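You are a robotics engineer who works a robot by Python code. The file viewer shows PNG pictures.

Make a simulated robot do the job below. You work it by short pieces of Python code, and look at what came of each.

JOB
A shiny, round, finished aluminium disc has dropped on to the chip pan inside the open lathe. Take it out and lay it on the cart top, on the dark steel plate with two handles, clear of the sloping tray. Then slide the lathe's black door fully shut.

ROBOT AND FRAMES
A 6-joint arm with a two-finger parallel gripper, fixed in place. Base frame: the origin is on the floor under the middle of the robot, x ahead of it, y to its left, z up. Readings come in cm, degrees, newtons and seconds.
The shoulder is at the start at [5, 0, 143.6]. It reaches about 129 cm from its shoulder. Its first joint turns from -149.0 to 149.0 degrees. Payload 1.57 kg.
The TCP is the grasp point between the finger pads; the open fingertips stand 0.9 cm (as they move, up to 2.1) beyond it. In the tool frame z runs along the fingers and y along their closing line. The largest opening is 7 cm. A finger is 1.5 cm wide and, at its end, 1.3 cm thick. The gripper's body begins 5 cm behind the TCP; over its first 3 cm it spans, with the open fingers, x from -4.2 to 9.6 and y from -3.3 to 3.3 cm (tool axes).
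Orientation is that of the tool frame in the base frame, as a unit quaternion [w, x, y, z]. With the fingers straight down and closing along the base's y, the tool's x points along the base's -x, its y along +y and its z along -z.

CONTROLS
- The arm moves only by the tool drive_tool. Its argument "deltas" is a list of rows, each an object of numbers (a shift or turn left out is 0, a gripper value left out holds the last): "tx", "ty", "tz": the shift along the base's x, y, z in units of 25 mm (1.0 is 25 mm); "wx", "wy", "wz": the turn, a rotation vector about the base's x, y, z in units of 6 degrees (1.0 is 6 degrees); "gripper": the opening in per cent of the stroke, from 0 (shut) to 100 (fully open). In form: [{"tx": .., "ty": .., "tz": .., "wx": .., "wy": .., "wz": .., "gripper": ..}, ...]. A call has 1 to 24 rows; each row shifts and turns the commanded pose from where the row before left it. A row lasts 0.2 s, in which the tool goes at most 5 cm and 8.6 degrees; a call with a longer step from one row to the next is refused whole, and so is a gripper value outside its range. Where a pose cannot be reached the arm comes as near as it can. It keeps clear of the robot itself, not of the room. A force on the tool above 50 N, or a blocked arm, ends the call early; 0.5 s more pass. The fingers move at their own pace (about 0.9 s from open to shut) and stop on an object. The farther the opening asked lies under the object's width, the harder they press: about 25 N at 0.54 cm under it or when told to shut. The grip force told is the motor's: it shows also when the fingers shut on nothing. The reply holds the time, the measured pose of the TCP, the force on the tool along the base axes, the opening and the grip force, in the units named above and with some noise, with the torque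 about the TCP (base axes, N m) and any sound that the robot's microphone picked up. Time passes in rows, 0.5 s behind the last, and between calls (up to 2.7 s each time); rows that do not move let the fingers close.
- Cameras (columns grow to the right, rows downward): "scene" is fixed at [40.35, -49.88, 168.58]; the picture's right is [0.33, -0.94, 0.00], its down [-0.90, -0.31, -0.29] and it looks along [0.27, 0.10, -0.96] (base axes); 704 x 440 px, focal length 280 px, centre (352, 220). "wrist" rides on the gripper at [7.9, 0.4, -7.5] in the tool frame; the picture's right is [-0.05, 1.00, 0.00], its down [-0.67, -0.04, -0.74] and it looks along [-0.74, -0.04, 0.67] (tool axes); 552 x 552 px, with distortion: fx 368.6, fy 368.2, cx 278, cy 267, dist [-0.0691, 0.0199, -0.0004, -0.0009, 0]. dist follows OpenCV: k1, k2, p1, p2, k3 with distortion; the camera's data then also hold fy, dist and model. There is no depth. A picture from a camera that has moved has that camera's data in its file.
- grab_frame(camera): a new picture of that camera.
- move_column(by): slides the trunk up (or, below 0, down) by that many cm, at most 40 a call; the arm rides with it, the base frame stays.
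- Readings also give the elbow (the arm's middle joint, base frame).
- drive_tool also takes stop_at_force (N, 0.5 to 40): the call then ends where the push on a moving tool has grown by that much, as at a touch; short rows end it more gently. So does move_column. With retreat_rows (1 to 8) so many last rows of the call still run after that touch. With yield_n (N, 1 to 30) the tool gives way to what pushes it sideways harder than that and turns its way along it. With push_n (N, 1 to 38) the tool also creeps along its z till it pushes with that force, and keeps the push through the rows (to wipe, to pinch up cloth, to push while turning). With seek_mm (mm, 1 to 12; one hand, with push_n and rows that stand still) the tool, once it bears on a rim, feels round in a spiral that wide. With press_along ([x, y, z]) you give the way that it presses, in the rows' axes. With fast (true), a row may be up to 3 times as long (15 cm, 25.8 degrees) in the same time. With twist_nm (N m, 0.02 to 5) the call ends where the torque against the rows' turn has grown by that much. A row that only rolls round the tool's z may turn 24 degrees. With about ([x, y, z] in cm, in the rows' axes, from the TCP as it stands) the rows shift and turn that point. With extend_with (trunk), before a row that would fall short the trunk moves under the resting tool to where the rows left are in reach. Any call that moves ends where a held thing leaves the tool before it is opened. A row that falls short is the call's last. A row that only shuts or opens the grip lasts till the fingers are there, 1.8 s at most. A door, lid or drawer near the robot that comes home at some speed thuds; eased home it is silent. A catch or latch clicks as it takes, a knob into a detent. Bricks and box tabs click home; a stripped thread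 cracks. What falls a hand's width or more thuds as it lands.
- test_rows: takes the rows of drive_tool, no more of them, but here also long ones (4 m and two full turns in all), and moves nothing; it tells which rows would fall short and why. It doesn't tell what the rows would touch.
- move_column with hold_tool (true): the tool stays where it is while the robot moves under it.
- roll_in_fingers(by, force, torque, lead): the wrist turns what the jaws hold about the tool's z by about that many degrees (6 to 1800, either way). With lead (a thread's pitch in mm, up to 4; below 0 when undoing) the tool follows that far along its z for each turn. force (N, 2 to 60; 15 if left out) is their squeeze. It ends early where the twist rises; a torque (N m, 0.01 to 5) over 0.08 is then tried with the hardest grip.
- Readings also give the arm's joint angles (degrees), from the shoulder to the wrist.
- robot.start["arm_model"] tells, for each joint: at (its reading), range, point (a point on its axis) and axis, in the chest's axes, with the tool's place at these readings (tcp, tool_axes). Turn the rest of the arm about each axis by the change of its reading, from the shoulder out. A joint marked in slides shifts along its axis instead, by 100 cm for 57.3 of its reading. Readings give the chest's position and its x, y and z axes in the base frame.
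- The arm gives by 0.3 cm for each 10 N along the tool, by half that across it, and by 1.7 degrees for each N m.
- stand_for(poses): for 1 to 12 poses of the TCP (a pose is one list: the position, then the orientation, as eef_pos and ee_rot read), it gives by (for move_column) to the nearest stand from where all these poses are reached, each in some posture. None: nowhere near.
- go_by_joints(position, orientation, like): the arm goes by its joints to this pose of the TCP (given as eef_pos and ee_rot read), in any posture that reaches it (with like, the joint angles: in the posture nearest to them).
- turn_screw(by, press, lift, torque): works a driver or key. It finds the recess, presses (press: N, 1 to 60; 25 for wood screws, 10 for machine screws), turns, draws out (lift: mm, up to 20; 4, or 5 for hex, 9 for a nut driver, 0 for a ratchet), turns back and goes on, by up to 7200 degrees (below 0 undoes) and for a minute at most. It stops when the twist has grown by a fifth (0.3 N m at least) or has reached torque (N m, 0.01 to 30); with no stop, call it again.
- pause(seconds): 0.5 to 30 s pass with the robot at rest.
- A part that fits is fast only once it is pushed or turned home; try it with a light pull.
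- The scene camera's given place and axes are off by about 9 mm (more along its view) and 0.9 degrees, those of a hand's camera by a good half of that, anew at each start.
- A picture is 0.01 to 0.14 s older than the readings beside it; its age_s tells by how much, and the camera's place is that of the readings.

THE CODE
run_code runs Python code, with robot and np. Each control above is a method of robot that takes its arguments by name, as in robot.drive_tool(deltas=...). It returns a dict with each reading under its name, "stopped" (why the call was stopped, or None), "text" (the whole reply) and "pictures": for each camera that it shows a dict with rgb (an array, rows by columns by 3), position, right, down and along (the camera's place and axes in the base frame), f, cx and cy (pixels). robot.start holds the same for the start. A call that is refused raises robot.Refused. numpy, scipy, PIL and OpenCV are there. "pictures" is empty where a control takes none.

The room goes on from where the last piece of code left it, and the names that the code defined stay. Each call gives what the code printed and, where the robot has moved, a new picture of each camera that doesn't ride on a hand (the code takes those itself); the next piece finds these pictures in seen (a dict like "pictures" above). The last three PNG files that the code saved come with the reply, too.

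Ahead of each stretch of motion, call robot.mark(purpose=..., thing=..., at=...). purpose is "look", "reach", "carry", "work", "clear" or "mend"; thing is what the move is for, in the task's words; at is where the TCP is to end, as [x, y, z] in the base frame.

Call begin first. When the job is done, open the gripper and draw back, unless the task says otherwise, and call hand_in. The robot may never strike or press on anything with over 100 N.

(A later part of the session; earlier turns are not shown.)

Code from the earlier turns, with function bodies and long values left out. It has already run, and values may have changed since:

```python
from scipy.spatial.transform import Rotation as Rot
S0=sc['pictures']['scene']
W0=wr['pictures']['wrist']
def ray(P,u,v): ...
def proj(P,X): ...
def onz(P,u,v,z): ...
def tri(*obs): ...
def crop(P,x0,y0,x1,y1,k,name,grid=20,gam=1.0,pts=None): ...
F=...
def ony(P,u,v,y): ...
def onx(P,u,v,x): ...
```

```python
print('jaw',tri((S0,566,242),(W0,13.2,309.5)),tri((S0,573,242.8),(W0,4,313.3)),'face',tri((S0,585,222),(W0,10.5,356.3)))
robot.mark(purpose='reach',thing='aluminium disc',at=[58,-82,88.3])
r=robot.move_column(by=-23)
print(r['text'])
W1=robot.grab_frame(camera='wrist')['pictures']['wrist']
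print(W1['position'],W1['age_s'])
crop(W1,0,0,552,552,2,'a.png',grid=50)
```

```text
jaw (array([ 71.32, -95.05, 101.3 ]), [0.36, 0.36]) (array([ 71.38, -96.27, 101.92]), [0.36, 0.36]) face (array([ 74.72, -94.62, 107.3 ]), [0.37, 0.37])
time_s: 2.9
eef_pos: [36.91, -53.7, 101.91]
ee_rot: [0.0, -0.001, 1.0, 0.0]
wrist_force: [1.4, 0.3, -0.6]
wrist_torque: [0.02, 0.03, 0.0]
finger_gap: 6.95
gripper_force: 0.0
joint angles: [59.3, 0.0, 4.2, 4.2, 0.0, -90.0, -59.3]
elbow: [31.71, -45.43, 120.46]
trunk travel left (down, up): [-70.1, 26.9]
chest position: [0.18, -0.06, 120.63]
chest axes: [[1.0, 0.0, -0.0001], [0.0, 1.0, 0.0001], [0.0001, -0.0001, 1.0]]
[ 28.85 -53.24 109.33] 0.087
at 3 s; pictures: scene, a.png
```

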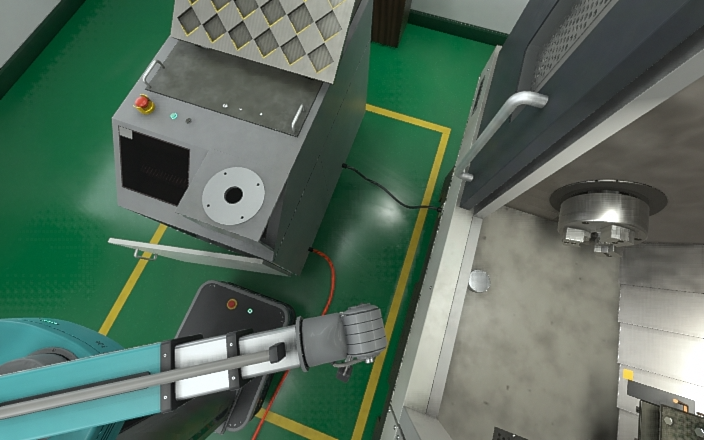

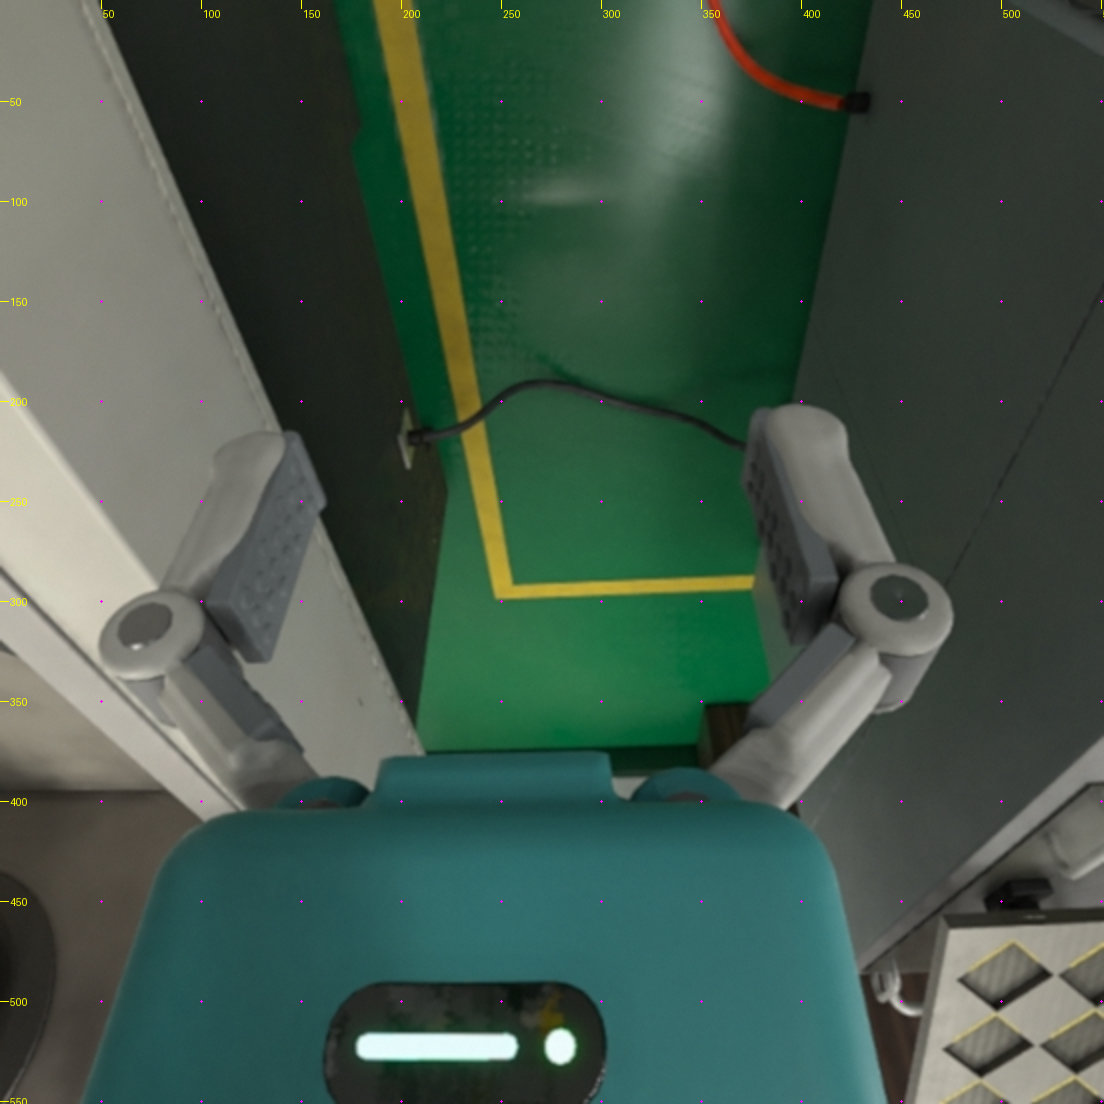

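```python
def plane(P,a,b):
    o,d1=ray(P,*a);_,d2=ray(P,*b);n=np.cross(d1,d2);n/=np.linalg.norm(n);return n,n@o
def line_at_x(pls,x):
    A=np.array([n[1:] for n,c in pls]);b=np.array([c-n[0]*x for n,c in pls]);return np.linalg.lstsq(A,b,rcond=None)[0]
print('outer',line_at_x([plane(W0,(135,110),(195,281)),plane(W1,(0,185),(79,293))],58))
print('mid',line_at_x([plane(W0,(85.5,110),(132.5,214)),plane(W1,(0,283),(50,334))],58))
print('inner',line_at_x([plane(W0,(61,110),(114.5,219)),plane(W1,(0,317),(100,408))],58))
print('plate corner',tri((W0,489,277),(W1,546,391)),'tray',tri((W0,440,354),(W1,472,462)))
print('yellow',tri((W0,249.5,264.5),(W1,247.5,298.5)))
crop(W1,0,170,180,420,5,'a.png')
crop(seen['scene'],340,340,480,440,8,'b.png')
```

```text
outer [-70.48  91.44]
mid [-76.06  91.63]
inner [-78.89  91.84]
plate corner (array([ 84.48, -14.95,  87.2 ]), [0.07, 0.07]) tray (array([106.53, -20.01,  91.73]), [0.2, 0.2])
yellow (array([177.62, -76.77,  -3.41]), [0.17, 0.17])
at 3 s; pictures: a.png, b.png
```

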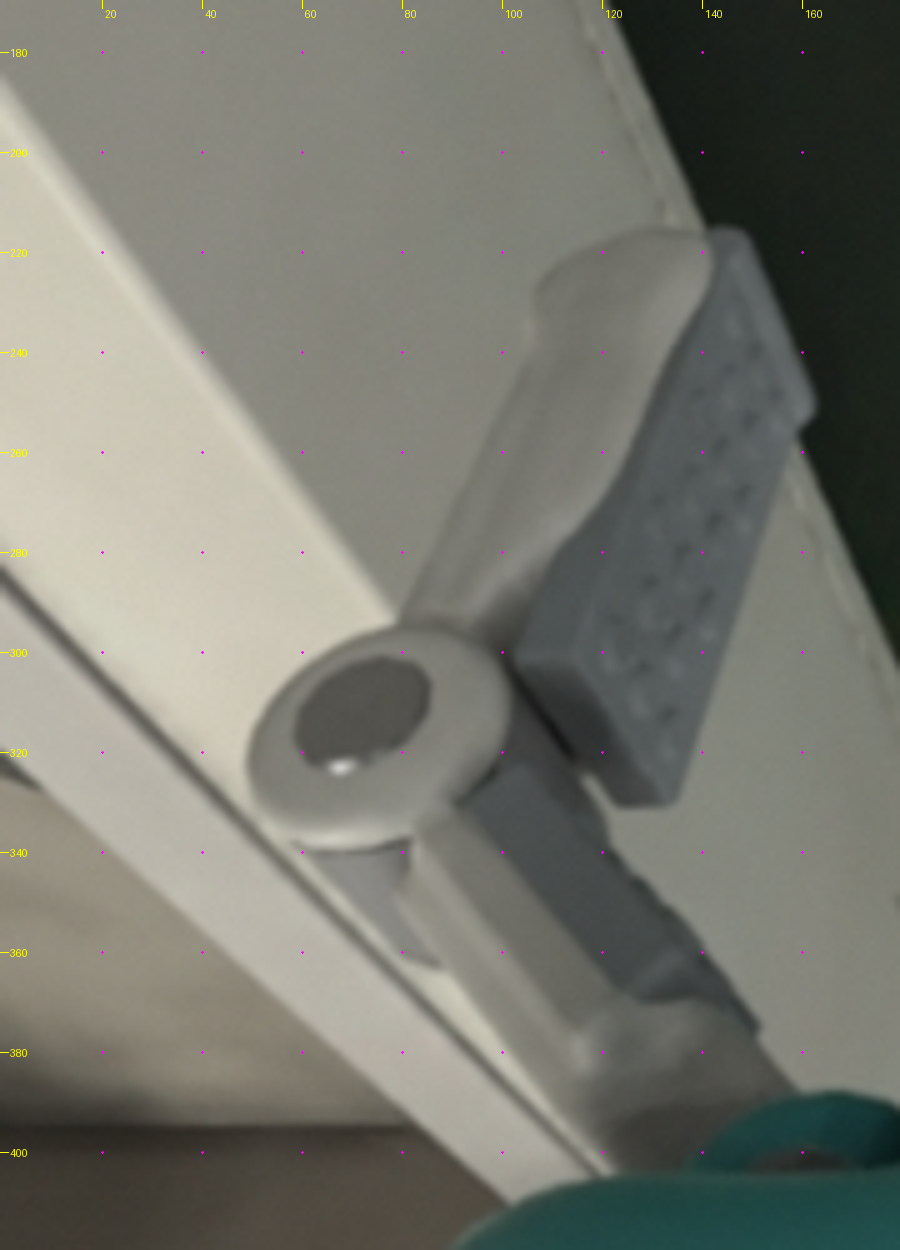

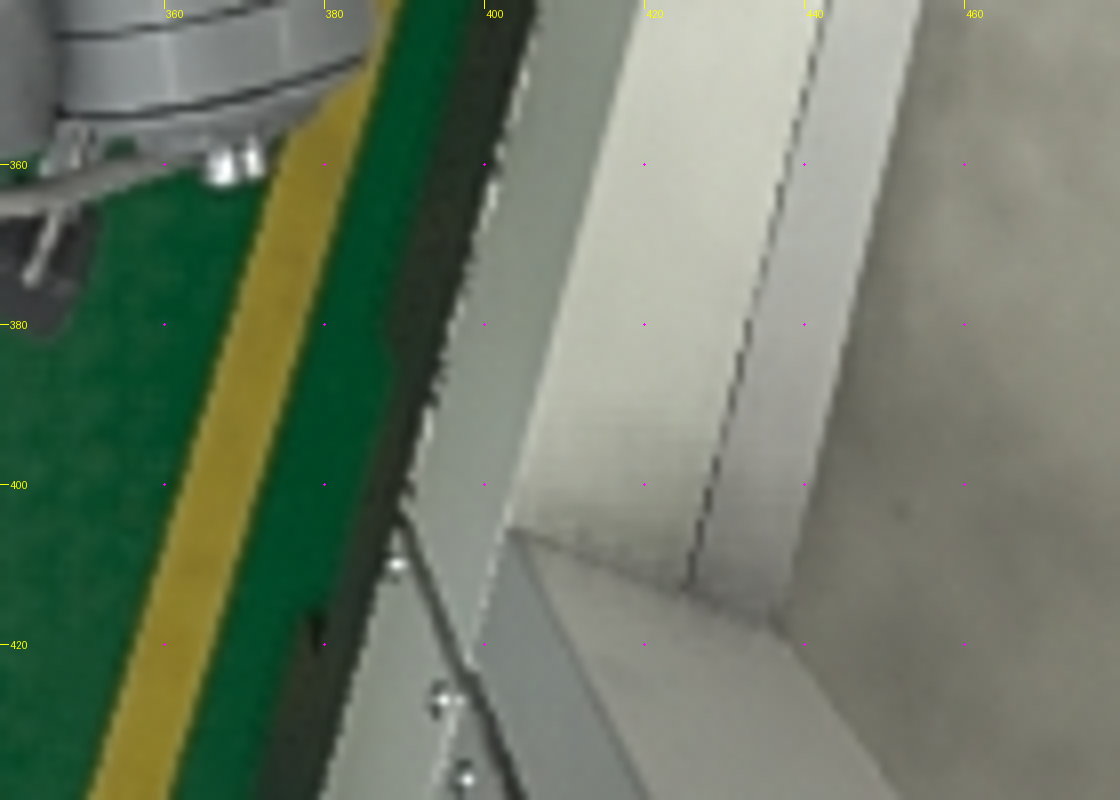

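```python
def Rq(q): return Rot.from_quat([q[1],q[2],q[3],q[0]])
def Raxes(x,z):
    x=np.array(x,float);z=np.array(z,float);z/=np.linalg.norm(z);x=x-z*(x@z);x/=np.linalg.norm(x)
    return Rot.from_matrix(np.stack([x,np.cross(z,x),z],1))
def ease(n,a=0.25):
    t=(np.arange(n)+.5)/n; v=np.minimum(1,np.minimum(t,1-t)/a); v=np.sin(v*np.pi/2)
    return np.r_[0,np.cumsum(v)/v.sum()]
def rows_from(Ps,Rs,grip=None):
    out=[]
    for i in range(1,len(Ps)):
        d=(np.array(Ps[i])-np.array(Ps[i-1]))/2.5; w=np.degrees((Rs[i]*Rs[i-1].inv()).as_rotvec())/6
        row=dict(tx=float(d[0]),ty=float(d[1]),tz=float(d[2]),wx=float(w[0]),wy=float(w[1]),wz=float(w[2]))
        if grip is not None: row['gripper']=float(grip if np.isscalar(grip) else grip[i])
        out.append(row)
    return out
def line(p0,R0,p1,R1,n,grip=None):
    s=ease(n); w=(R1*R0.inv()).as_rotvec()
    return rows_from([np.array(p0)+(np.array(p1)-np.array(p0))*t for t in s],[Rot.from_rotvec(w*t)*R0 for t in s],grip)
def mx(rows): return max(np.linalg.norm([r['tx'],r['ty'],r['tz']])*2.5 for r in rows),max(np.linalg.norm([r['wx'],r['wy'],r['wz']])*6 for r in rows)
Rdown0=Raxes([-1,0,0],[0,0,-1]); RA=Raxes([0,-1,0],[0,0,-1])
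p0=np.array([36.91,-53.71,101.93]); p1=np.array([58.4,-82.8,101.93])
rows=line(p0,Rdown0,p1,RA,14); print(mx(rows)); t=robot.test_rows(deltas=rows)['text']; print(t)
if 'every row' in t:
    robot.mark(purpose='reach',thing='aluminium disc',at=[58.4,-82.8,87])
    r=robot.drive_tool(deltas=rows); print(r['text'])
    W2=robot.grab_frame(camera='wrist')['pictures']['wrist']
    crop(W2,0,0,552,552,2,'a.png',grid=50)
```

```text
(np.float64(3.146604955500395), np.float64(7.830200053414422))
every row is in reach
time_s: 5.9
eef_pos: [58.36, -82.77, 102.01]
ee_rot: [0.002, 0.707, -0.707, -0.001]
wrist_force: [0.9, 0.3, -0.6]
wrist_torque: [0.01, -0.02, 0.01]
finger_gap: 6.95
gripper_force: 0.1
joint angles: [57.1, 0.0, 14.4, 14.4, -0.2, -90.0, -147.2]
elbow: [52.98, -74.19, 120.63]
joints allow a turn about the tool's z of: [320.0, -20.0]
trunk travel left (down, up): [-70.1, 26.9]
chest position: [-0.01, 0.0, 120.52]
chest axes: [[1.0, 0.0, -0.0001], [0.0, 1.0, 0.0002], [0.0001, -0.0002, 1.0]]
at 6 s; pictures: scene, a.png
```

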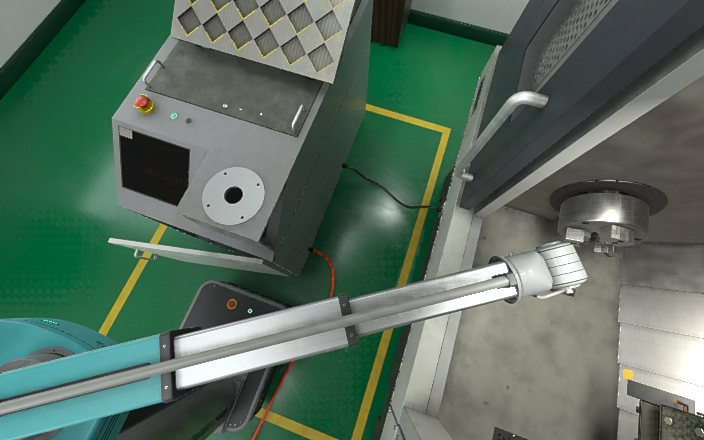

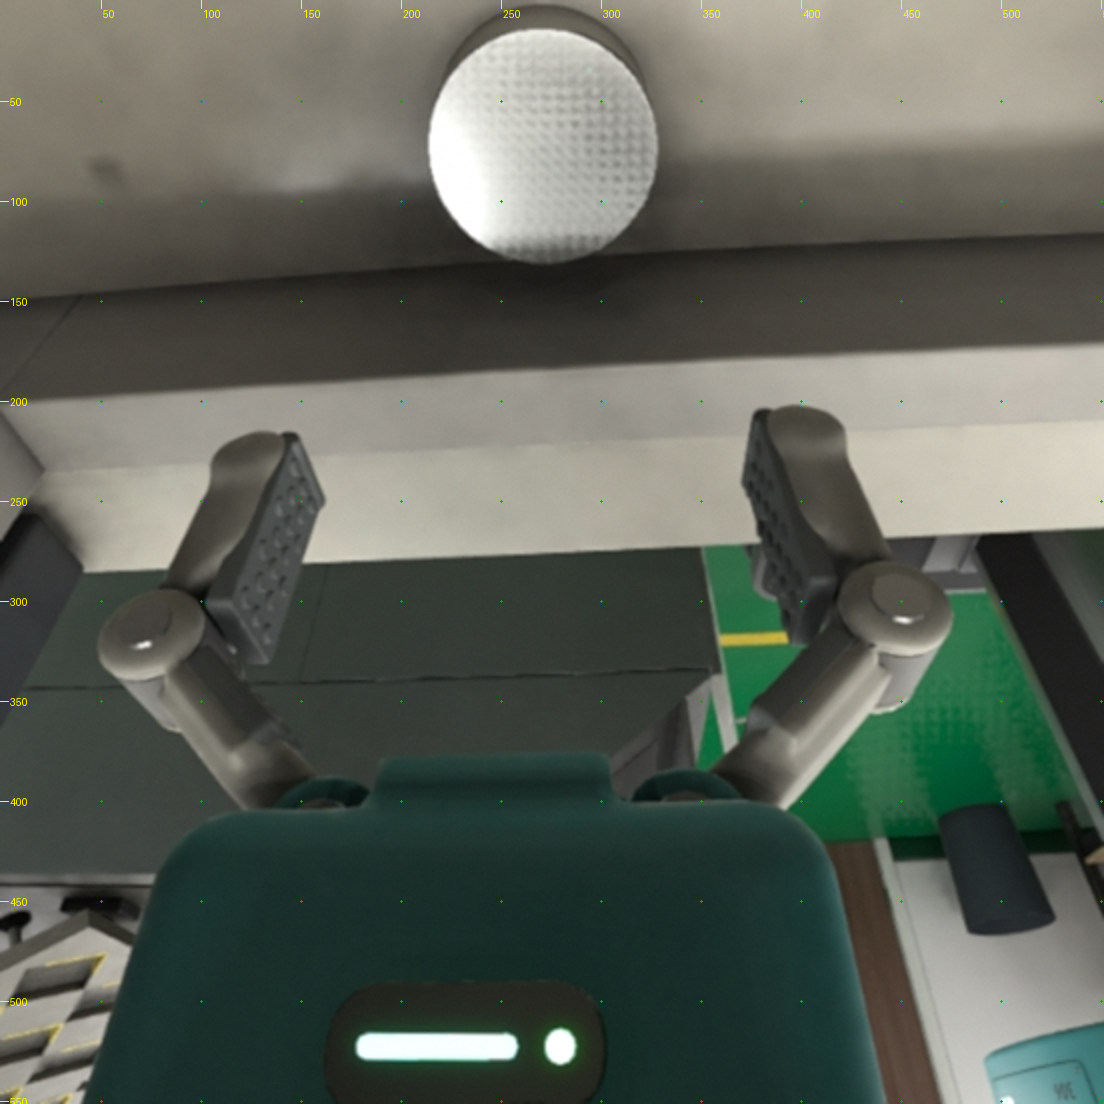

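```python
from scipy.optimize import least_squares
from scipy.ndimage import map_coordinates, gaussian_filter
def edgepts(P,c,r,angs,w=6,sign=-1):
    g=gaussian_filter(P['rgb'].astype(float).mean(2),0.7);out=[]
    for a in angs:
        rr=np.arange(r-w,r+w,0.1);u=c[0]+rr*np.cos(a);v=c[1]+rr*np.sin(a)
        pr=map_coordinates(g,[v,u],order=1);d=np.gradient(gaussian_filter(pr,3))*sign
        i=np.argmax(d);out.append((u[i],v[i]))
    return np.array(out)
E2=edgepts(W2,(271,72),58,np.linspace(0,2*np.pi,40,endpoint=False),w=4)
def circ(P,E,z):
    X=np.array([onz(P,u,v,z) for u,v in E])[:,:2]
    f=least_squares(lambda p:np.linalg.norm(X-p[:2],axis=1)-p[2],[*X.mean(0),3],loss='soft_l1',f_scale=0.03)
    return f.x,np.std(f.fun)
E0=np.array([(62.5,175),(64.5,168.5),(70,164.5),(79,163.3),(92,199.8),(100,198.8),(80,197),(70,190),(64.5,182.5)])
ES=np.array([(468.5,280),(490,281),(478,269.3),(479,291.8),(471,272.5),(486.5,273),(487,289),(471,288)])
for z in [86,87,88,89]:
    print(z,circ(W2,E2,z),circ(W0,E0,z)[0],circ(S0,ES,z)[0])
pl=lambda *a:plane(*a)
print('outer',line_at_x([plane(W0,(135,110),(195,281)),plane(W1,(0,185),(79,293)),plane(W2,(50,285),(540,264))],58))
print('mid',line_at_x([plane(W0,(85.5,110),(132.5,214)),plane(W1,(0,283),(50,334)),plane(W2,(50,234),(540,210))],58))
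print('inner',line_at_x([plane(W0,(61,110),(114.5,219)),plane(W1,(0,317),(100,408)),plane(W2,(50,197),(540,171))],58))
crop(W2,190,0,360,200,6,'a.png',pts=E2,gam=0.7)
print(proj(W2,[[58.36,-82.77,102.01]]))
```

```text
86 (array([ 58.63, -81.81,   3.5 ]), np.float64(0.011397274627773823)) [ 59.84 -84.26   3.36] [ 58.75 -82.49   3.16]
87 (array([ 58.6 , -82.18,   3.35]), np.float64(0.010911318010814046)) [ 59.17 -83.59   3.29] [ 58.53 -82.1    3.13]
88 (array([ 58.56, -82.55,   3.2 ]), np.float64(0.010425497029811052)) [ 58.51 -82.93   3.22] [ 58.3  -81.7    3.09]
89 (array([ 58.53, -82.93,   3.05]), np.float64(0.009939807014249116)) [ 57.84 -82.26   3.15] [ 58.08 -81.31   3.05]
outer [-70.17  91.9 ]
mid [-75.6   92.15]
inner [-78.52  92.23]
[[272.79 255.64]]
at 6 s; pictures: a.png
```

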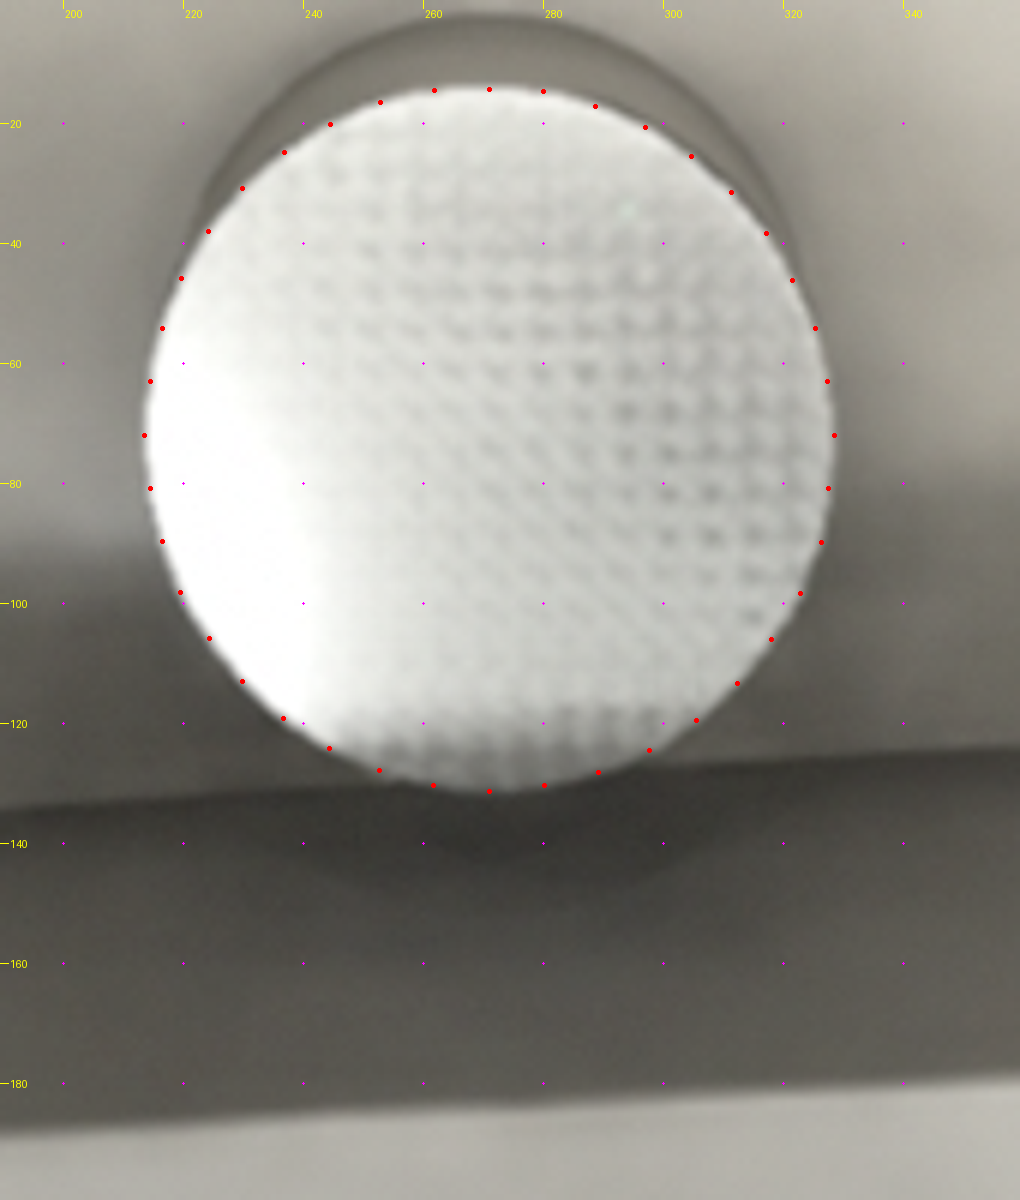

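```python
crop(W2,90,195,190,345,7,'a.png',grid=10)
crop(W2,350,190,450,340,7,'b.png',grid=10)
Rt=Rq(r['ee_rot']); pt=np.array(r['eef_pos'])
for p in [(0.75,-3.475,0.9),(-0.75,-3.475,0.9),(0.75,3.475,0.9),(-0.75,3.475,0.9)]:
    print(p,proj(W2,[pt+Rt.apply(p)]))
print('disc bottom',ony(W2,271,2,-85.8),'wall foot',ony(W2,320,126.5,-78.5))
print(Rt.inv().apply(W2['position']-pt),Rt.inv().apply(W2['right']),Rt.inv().apply(W2['along']))
```

```text
(0.75, -3.475, 0.9) [[156.33 221.07]]
(-0.75, -3.475, 0.9) [[169.69 255.4 ]]
(0.75, 3.475, 0.9) [[389.65 211.69]]
(-0.75, 3.475, 0.9) [[381.84 247.69]]
disc bottom [ 58.37 -85.8   85.72] wall foot [ 55.55 -78.5   86.01]
[ 7.82  0.58 -7.48] [-0.05  1.    0.  ] [-0.74 -0.04  0.67]
at 6 s; pictures: a.png, b.png
```

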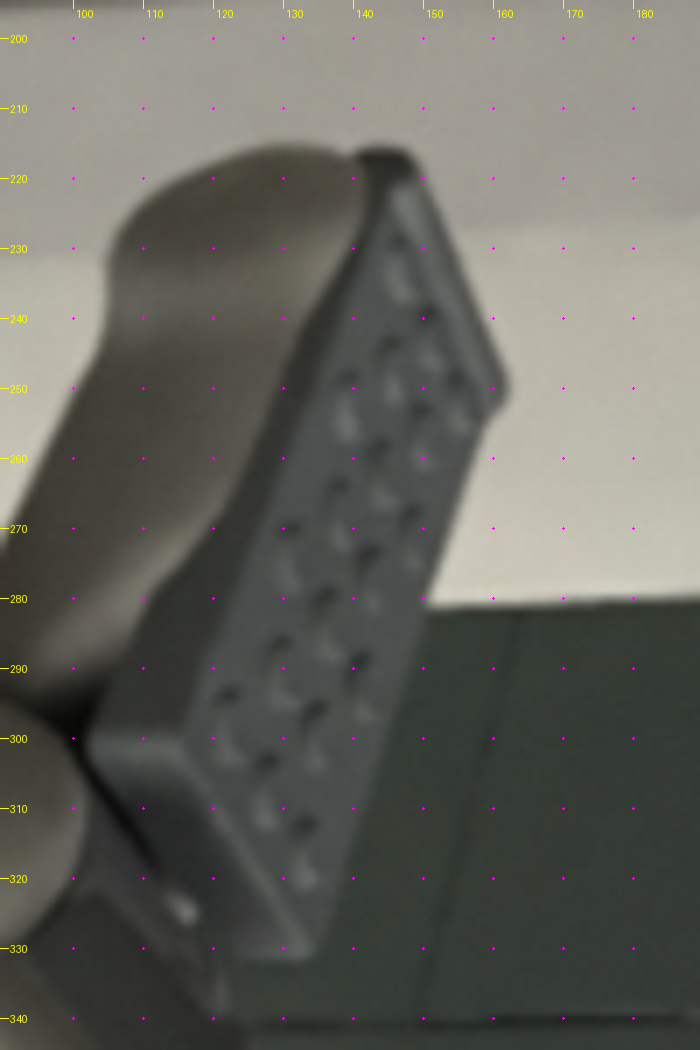

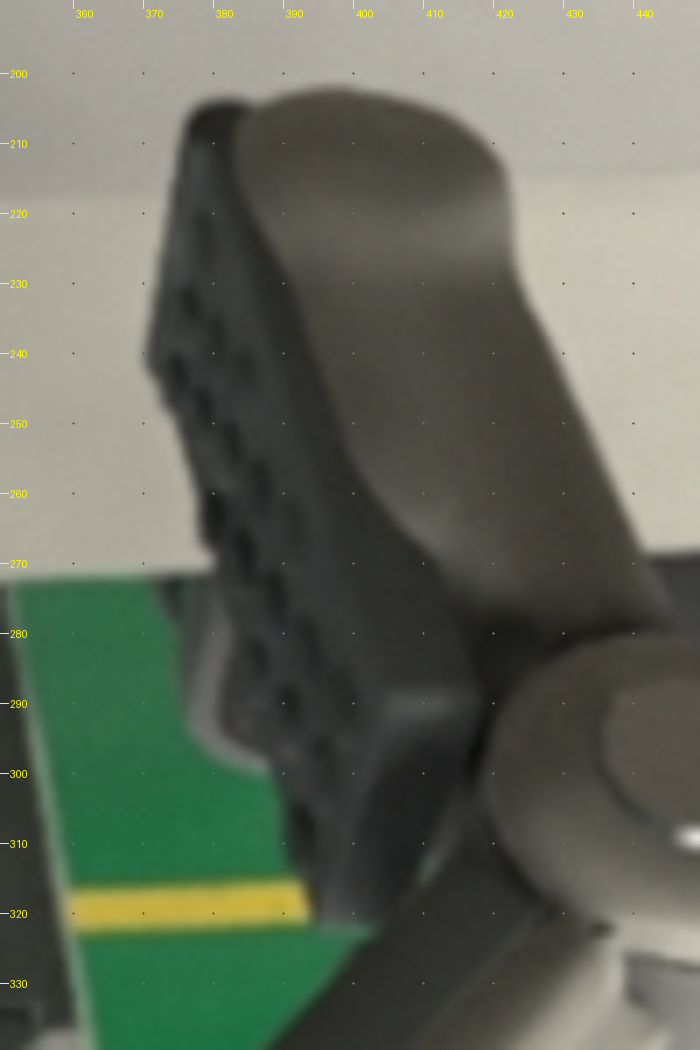

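```python
poses={'W0':(np.array([36.93,-53.7,124.94]),Rdown0),'W1':(np.array([36.91,-53.7,101.91]),Rdown0),'W2':(np.array(r['eef_pos']),Rq(r['ee_rot']))}
pp=[robot.grab_frame(camera='wrist')['pictures']['wrist'] for i in range(6)]
print(np.array([p['position'] for p in pp]))
robot.mark(purpose='reach',thing='aluminium disc',at=[58.4,-82.8,87.4])
r=robot.move_column(by=-10.6); print(r['text'])
pp=[robot.grab_frame(camera='wrist')['pictures']['wrist'] for i in range(6)]
print(np.array([p['position'] for p in pp]))
W3=pp[-1]
poses['W3']=(np.array(r['eef_pos']),Rq(r['ee_rot']))
crop(W3,0,0,552,552,2,'a.png',grid=50)
```

```text
[[ 57.81 -90.58 109.5 ]
 [ 57.81 -90.58 109.5 ]
 [ 57.81 -90.58 109.5 ]
 [ 57.81 -90.58 109.5 ]
 [ 57.81 -90.58 109.5 ]
 [ 57.81 -90.58 109.5 ]]
time_s: 7.7
eef_pos: [58.33, -82.75, 91.35]
ee_rot: [-0.002, -0.707, 0.707, 0.0]
wrist_force: [-0.3, 0.2, 0.4]
wrist_torque: [-0.04, 0.01, 0.0]
finger_gap: 6.95
gripper_force: 0.0
joint angles: [57.1, 0.0, 14.4, 14.4, -0.2, -89.9, -147.0]
elbow: [52.77, -74.58, 109.82]
trunk travel left (down, up): [-59.5, 37.5]
chest position: [0.03, 0.06, 110.02]
chest axes: [[1.0, 0.0, 0.0], [0.0, 1.0, 0.0], [0.0, 0.0, 1.0]]
[[ 57.75 -90.55  98.82]
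 [ 57.75 -90.55  98.82]
 [ 57.75 -90.55  98.82]
 [ 57.75 -90.55  98.82]
 [ 57.75 -90.55  98.82]
 [ 57.75 -90.55  98.82]]
at 8 s; pictures: scene, a.png
```

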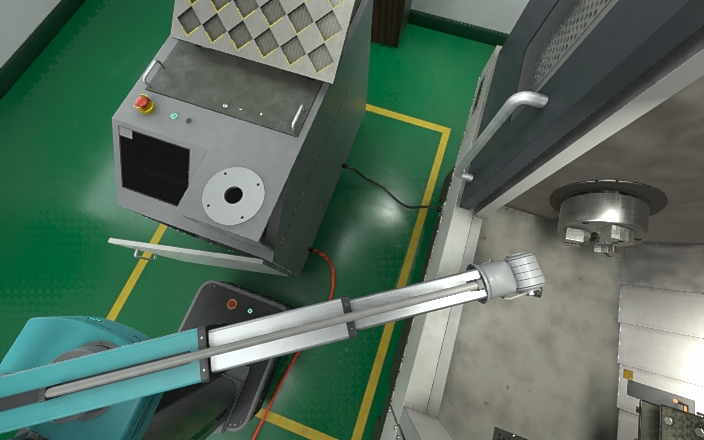

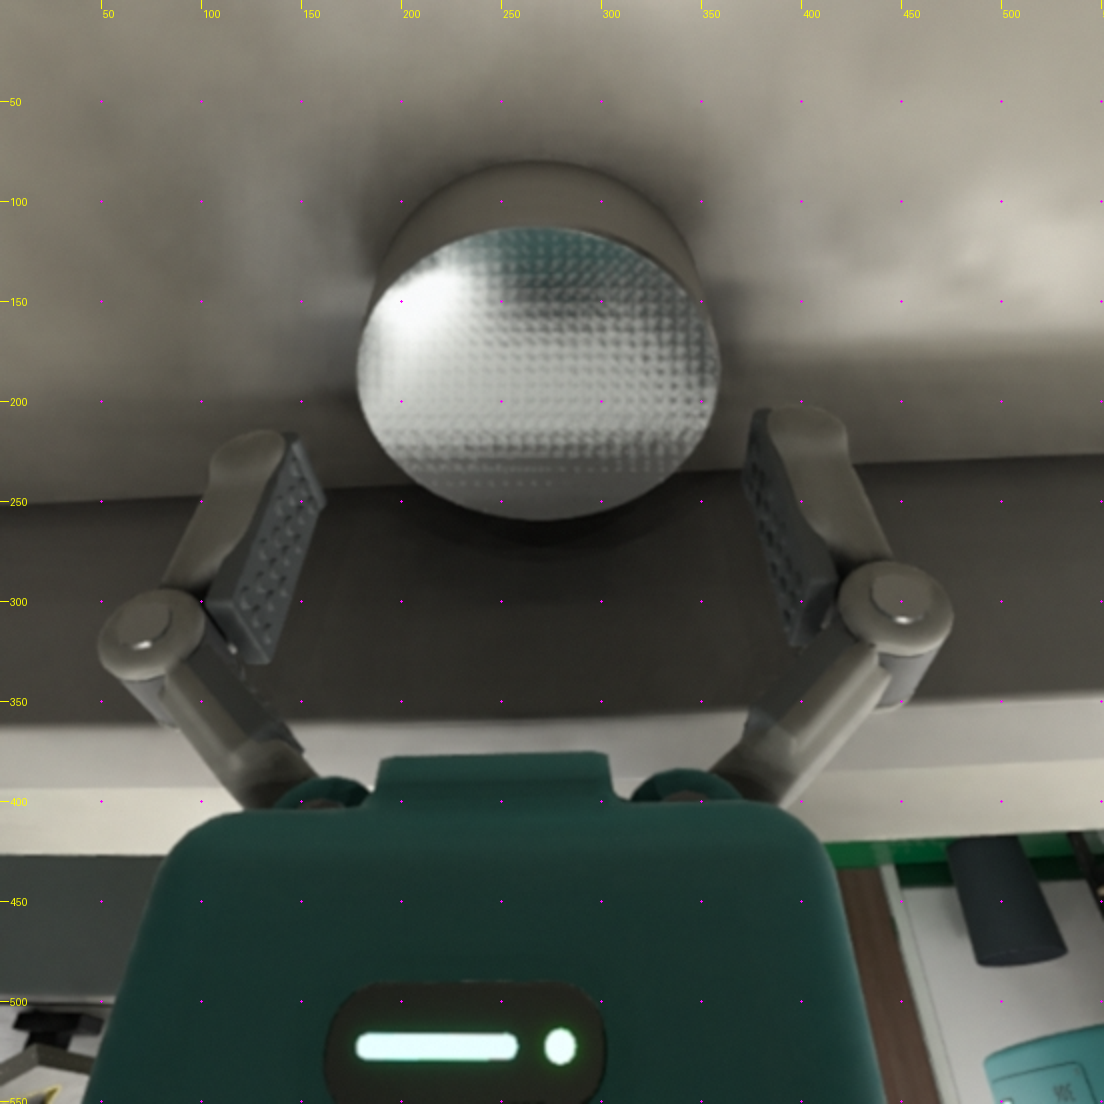

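```python
E3=np.array([(178,186),(359.3,184),(269,112.7),(270,259),(200,137.5),(340,135.5),(200,230),(340,230),(230,118.5),(310,118.5),(230,250.5),(310,251)])
B3=np.array([(268,79),(230,86),(306,86),(205,105.5),(331,104)])
B2=np.array([(270,2),(250,5.7),(290,5.7),(235,16),(307,16)])
def corr(P,e,local=True):
    Q=dict(P);M=np.stack([P['right'],P['down'],P['along']],1)
    u,_,vt=np.linalg.svd(M);M=u@vt
    M2=M@Rot.from_rotvec(np.radians(e[3:6])).as_matrix()
    Q['position']=P['position']+M@e[:3];Q['right'],Q['down'],Q['along']=M2.T;return Q
# nominal camera in tool frame
Mn=Rdown0.inv().as_matrix()@np.stack([W0['right'],W0['down'],W0['along']],1)
WT=dict(W0);WT['position']=np.array([7.9,0.45,-7.5]);WT['right'],WT['down'],WT['along']=Mn.T
pts={k:v for k,v in F.items() if k!='disc'}
extra={'plate corner':(546,391),'tray corner':(472,462),'yellow':(247.5,298.5),'cableL':(207,217.5),'red cart':(428,50.5)}
keys=list(pts)
X0=np.array([tri((S0,*pts[k][0]),(W0,*pts[k][1]))[0] for k in keys])
lines={'outer':[('W0',(135,110),(195,281)),('W1',(0,185),(79,293)),('W2',(50,285),(540,264)),('W3',(20,426.5),(540,414.5)),('S',(454.5,207),(425,319))],
'mid':[('W0',(85.5,110),(132.5,214)),('W1',(0,283),(50,334)),('W2',(50,234),(540,210)),('W3',(20,393),(540,379)),('S',(472.6,215.5),(425.5,412.5))],
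'inner':[('W0',(61,110),(114.5,219)),('W1',(0,317),(100,408)),('W2',(50,197),(540,171)),('W3',(20,362),(540,346.5)),('S',(482.3,218.8),(437,417.5))],
'foot':[('W2',(50,145.5),(540,116)),('W3',(20,250.5),(540,226))]}
fing=[((0.75,-3.475,0.9),(148.5,216.5)),((-0.75,-3.475,0.9),(162.5,250)),((0.75,3.475,0.9),(376.8,205.5)),((-0.75,3.475,0.9),(370.3,241))]
Wd={'W0':W0,'W1':W1,'W2':W2,'W3':W3}
def unpack(p):
    ew,es=p[:6],p[6:12];C={'S':corr(S0,es)}
    for i,k in enumerate(Wd): C[k]=corr(corr(Wd[k],ew),p[12+6*i:18+6*i])
    return ew,es,C,p[36:41],p[41:50],p[50:].reshape(-1,3)
def res(p):
    ew,es,C,D,L,X=unpack(p);o=[ew[:3]/0.3,ew[3:]/0.35,es[:3]/0.6,es[3:]/0.6]
    for i in range(4): o+= [p[12+6*i:15+6*i]/0.06,p[15+6*i:18+6*i]/0.08]
    for k,x in zip(keys,X):
        o+=[(proj(C['S'],x)[0]-pts[k][0])/0.8,(proj(C['W0'],x)[0]-pts[k][1])/1.0]
        if k in extra:o.append((proj(C['W1'],x)[0]-extra[k])/1.2)
    for k,E,z,sg in [('W2',E2[::3],D[2],0.04),('W3',E3,D[2],0.04),('W0',E0,D[2],0.15),('S',ES,D[2],0.25),('W3',B3,D[4],0.05),('W2',B2,D[4],0.06)]:
        Y=np.array([onz(C[k],u,v,z) for u,v in E]);o.append((np.linalg.norm(Y[:,:2]-D[:2],axis=1)-D[3])/sg)
    for j,(n,ob) in enumerate(lines.items()):
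        a=np.array([58,L[2*j],L[2*j+1]]);dd=np.array([1,L[8],0])
        for k,u1,u2 in ob:
            for uv in(u1,u2):
                oo,d=ray(C[k],*uv);nn=np.cross(dd,a-oo);nn/=np.linalg.norm(nn);o.append([nn@d*C[k]['f']/1.0])
    o.append([(L[6]-L[4])/0.1,(L[7]-D[4])/0.1])
    T=corr(WT,ew)
    for x,uv in fing:o.append((proj(T,x)[0]-uv)/np.array([1.5,4]))
    return np.concatenate([np.ravel(a) for a in o])
p_0=np.r_[np.zeros(36),58.5,-82.7,88.2,3.15,85.9,-70.2,92,-75.6,92,-78.5,92,-78.5,86,0,X0.ravel()]
f=least_squares(res,p_0,loss='soft_l1')
ew,es,C,D,L,X=unpack(f.x)
print(f.cost,len(f.fun));print('ew',ew,'es',es);print('disc',D);print('lines',L,L[8]);
for k,x in zip(keys,X):print(k,x)
sd=np.sqrt(np.diag(np.linalg.inv(f.jac.T@f.jac)));print(sd[36:50])
print(np.abs(f.fun).max(), [proj(corr(WT,ew),x)[0]-uv for x,uv in fing])
a=np.linspace(0,2*np.pi,40)
crop(W3,130,60,420,290,4,'a.png',gam=0.7,pts=np.r_[proj(C['W3'],np.c_[D[0]+D[3]*np.cos(a),D[1]+D[3]*np.sin(a),a*0+D[2]]),proj(C['W3'],np.c_[D[0]+D[3]*np.cos(a),D[1]+D[3]*np.sin(a),a*0+D[4]])[20:]])
```

```text
19.745990811510357 187
ew [ 0.49  0.21 -0.14  0.   -0.32  0.23] es [ 0.55  0.19 -1.12 -0.18 -0.07 -0.32]
disc [ 58.1  -82.53  88.46   3.17  85.94]
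lines [-69.92  92.1  -75.38  92.42 -78.3   92.45 -78.26  86.     0.  ] 0.001959745822677986
screw [ 51.47 -69.77  89.48]
cableL [105.05 -80.2   18.77]
door corner [ 76.12 -71.    92.69]
door corner2 [ 76.12 -74.05  92.67]
sill corner [ 74.54 -75.19  92.94]
handle foot [ 83.43 -71.1   97.81]
yellow [174.35 -76.89  -0.57]
cable cart [114.72 -18.89  15.35]
red cart [ 59.82 -18.88  14.63]
plate corner [ 84.51 -15.1   87.62]
tray corner [105.13 -20.71  92.5 ]
[0.07 0.09 0.15 0.03 0.2  0.1  0.12 0.1  0.12 0.1  0.12 0.13 0.2  0.01]
2.2765564518487436 [array([0.01, 0.09]), array([0.01, 0.6 ]), array([0.1 , 0.49]), array([0.33, 0.89])]
at 8 s; pictures: a.png
```

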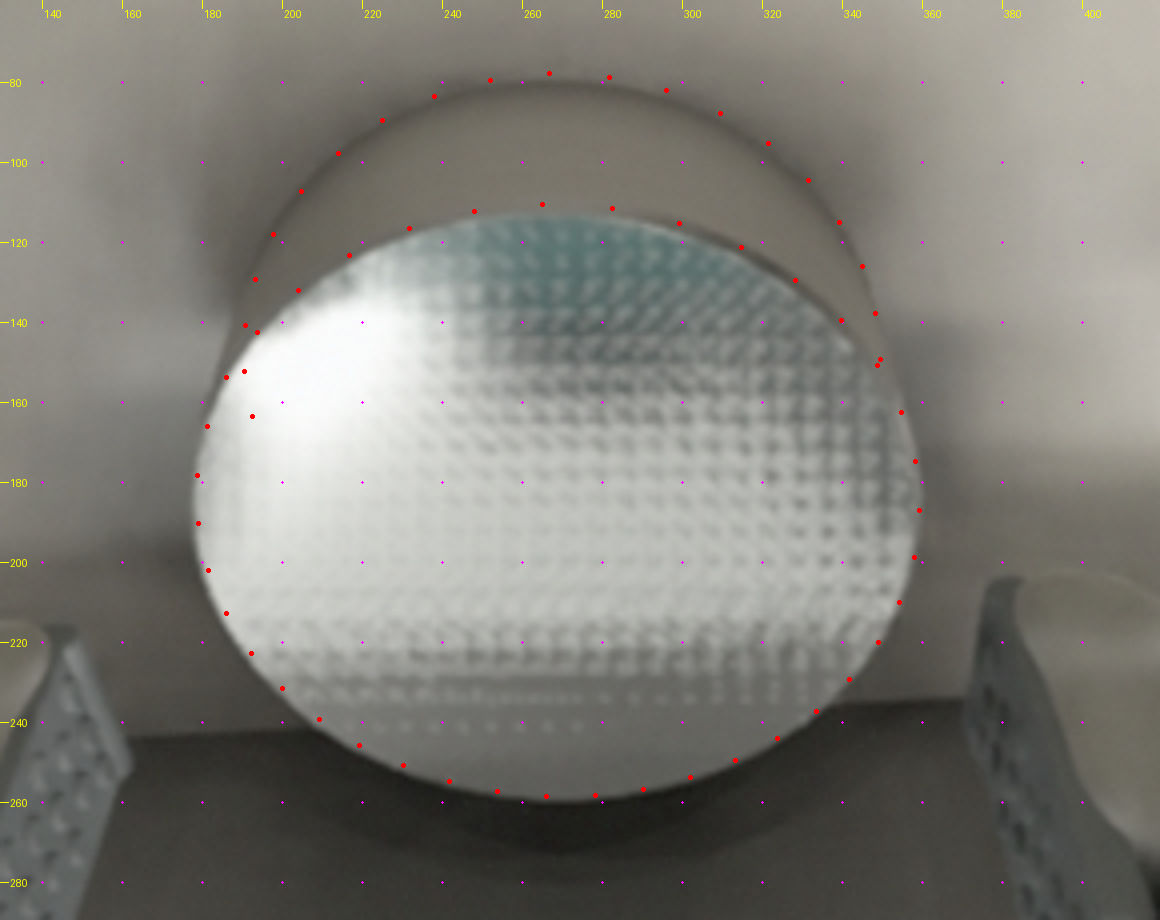

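```python
WTc=corr(WT,ew)
def disc_in_tool(E,Rt,rad=3.17):
    # rim circle with known radius, horizontal in the base; returns offset from the TCP in base axes
    Q=dict(WTc)
    for k in('position','right','down','along'):Q[k]=Rt.apply(WTc[k])
    g=least_squares(lambda p:np.linalg.norm(np.array([onz(Q,u,v,p[2]) for u,v in E])[:,:2]-p[:2],axis=1)-rad,[0,0,-3]);return g.x
print(disc_in_tool(E3,poses['W3'][1]))
RT=Rot.from_euler('x',5,degrees=True)*RA
pa=np.array([58.33,-82.75,91.35]);pb=np.array([58.12,-82.57,91.42])
rows=line(pa,RA,pb,RT,3); print(robot.test_rows(deltas=rows)['text'])
robot.mark(purpose='reach',thing='aluminium disc',at=[58.1,-82.55,87.6])
r=robot.drive_tool(deltas=rows); print(r['text'])
W4=robot.grab_frame(camera='wrist')['pictures']['wrist']
def circle3(c,rad,z,n=40):
    a=np.linspace(0,2*np.pi,n);return np.c_[c[0]+rad*np.cos(a),c[1]+rad*np.sin(a),a*0+z]
crop(W4,130,40,420,290,4,'a.png',gam=0.7,pts=proj(corr(W4,ew),circle3(D,D[3],D[2])))
```

```text
[-0.17  0.21 -2.82]
every row is in reach
time_s: 8.6
eef_pos: [58.04, -82.57, 91.44]
ee_rot: [0.032, -0.706, 0.707, 0.029]
wrist_force: [-0.2, 0.0, 0.7]
wrist_torque: [0.01, 0.03, 0.0]
finger_gap: 6.95
gripper_force: 0.1
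joint angles: [57.8, 0.0, 14.7, 14.7, 2.8, -94.2, -147.5]
elbow: [52.76, -75.77, 109.79]
joints allow a turn about the tool's z of: [320.0, -20.0]
trunk travel left (down, up): [-59.5, 37.5]
chest position: [0.04, 0.06, 110.04]
chest axes: [[1.0, 0.0, 0.0], [0.0, 1.0, 0.0], [0.0, 0.0, 1.0]]
at 9 s; pictures: scene, a.png
```

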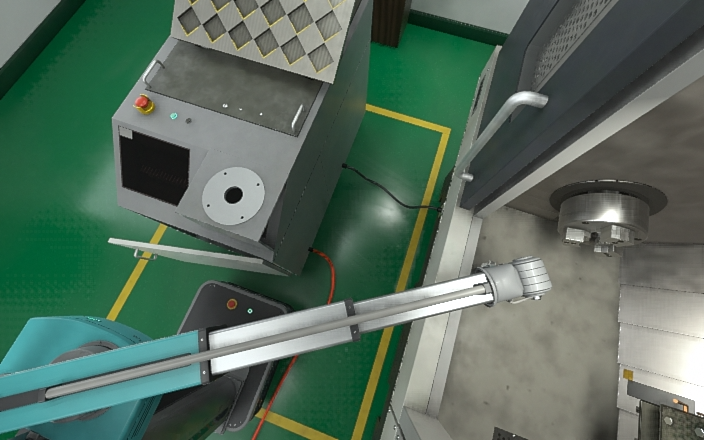

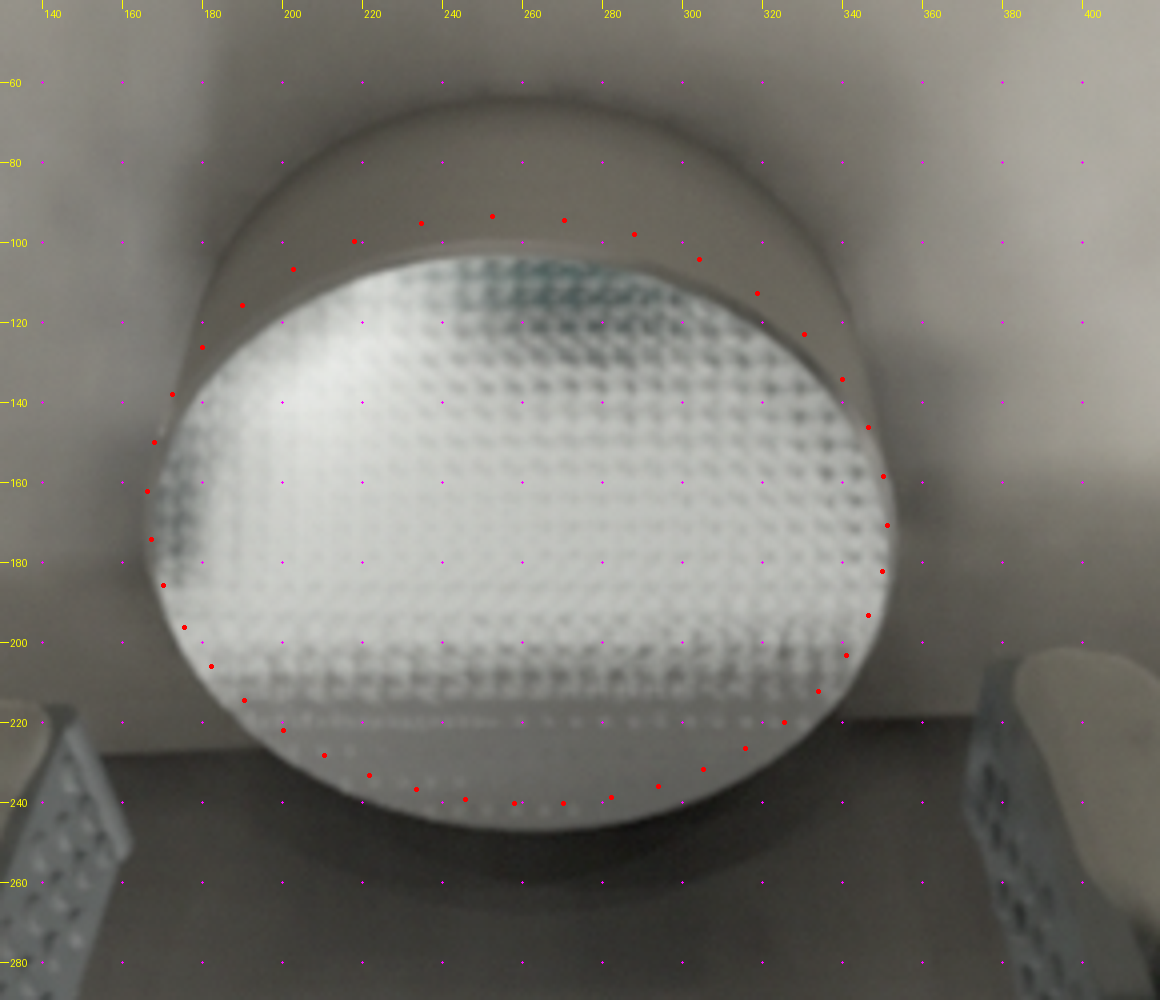

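```python
W4=robot.grab_frame(camera='wrist')['pictures']['wrist']
E4=np.array([(168,174),(351.5,173),(258,103),(262,247),(200,116),(320,121),(200,228),(330,222.5),(230,242),(300,240)])
d=disc_in_tool(E4,Rq(r['ee_rot']));print(d,d+r['eef_pos'])
crop(W4,130,40,420,290,4,'a.png',gam=0.7,pts=E4)
```

```text
[ 0.16  0.06 -2.85] [ 58.2  -82.51  88.59]
at 9 s; pictures: a.png
```

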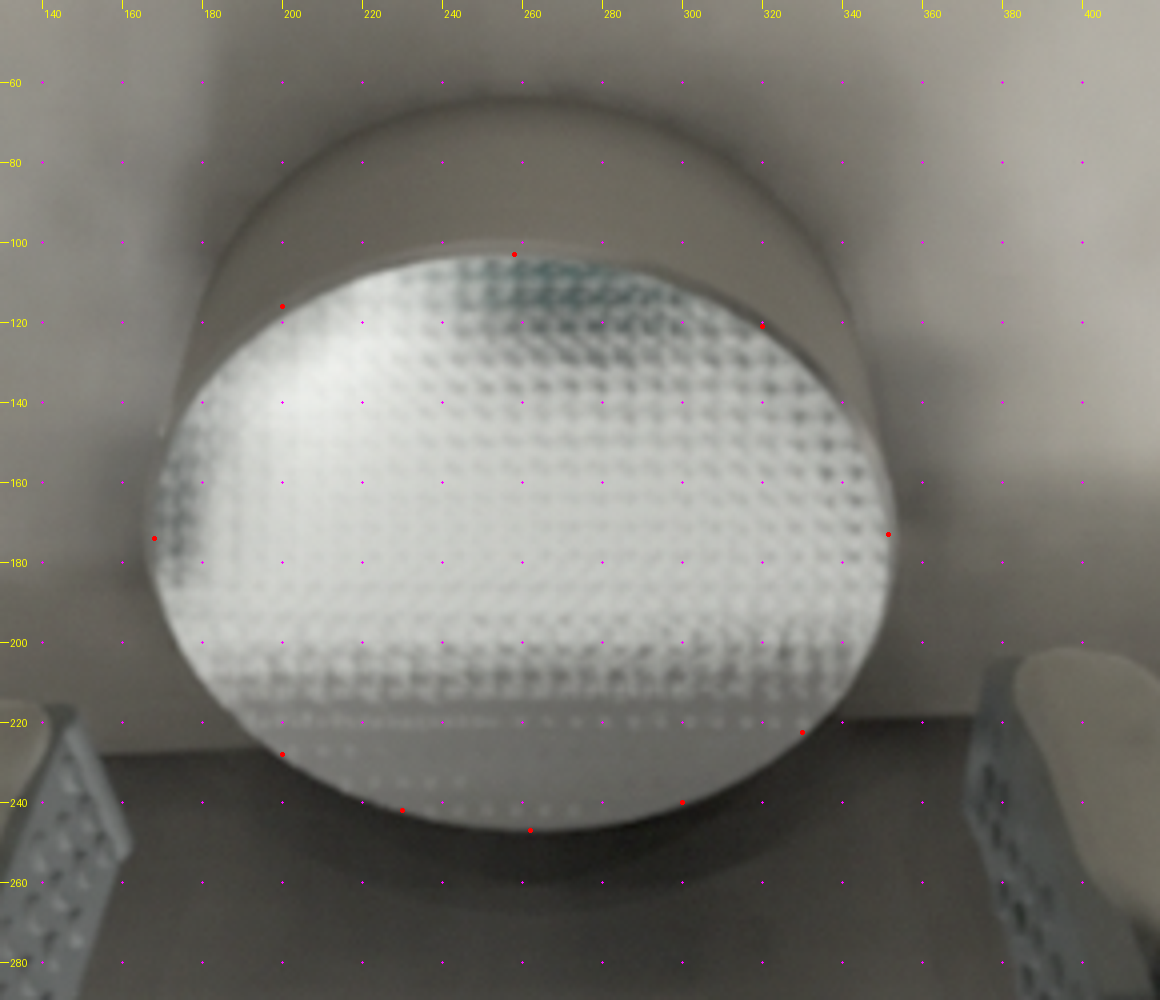

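```python
robot.mark(purpose='reach',thing='aluminium disc',at=[58.1,-82.55,87.6])
r=robot.move_column(by=-3.85,stop_at_force=6); print(r['stopped'],r['text'])
W5=robot.grab_frame(camera='wrist')['pictures']['wrist']
crop(W5,0,0,552,552,2,'a.png',grid=50,gam=0.8)
```

```text
None time_s: 11.5
eef_pos: [58.25, -82.54, 87.7]
ee_rot: [0.032, -0.706, 0.707, 0.03]
wrist_force: [-0.6, 0.8, 0.5]
wrist_torque: [0.02, -0.02, 0.03]
finger_gap: 6.95
gripper_force: 0.1
joint angles: [57.8, 0.0, 14.8, 14.8, 2.8, -94.2, -147.5]
elbow: [52.59, -75.66, 105.97]
trunk travel left (down, up): [-55.7, 41.3]
chest position: [0.05, 0.04, 106.24]
chest axes: [[1.0, 0.0, -0.0001], [0.0, 1.0, 0.0], [0.0001, 0.0, 1.0]]
at 12 s; pictures: scene, a.png
```

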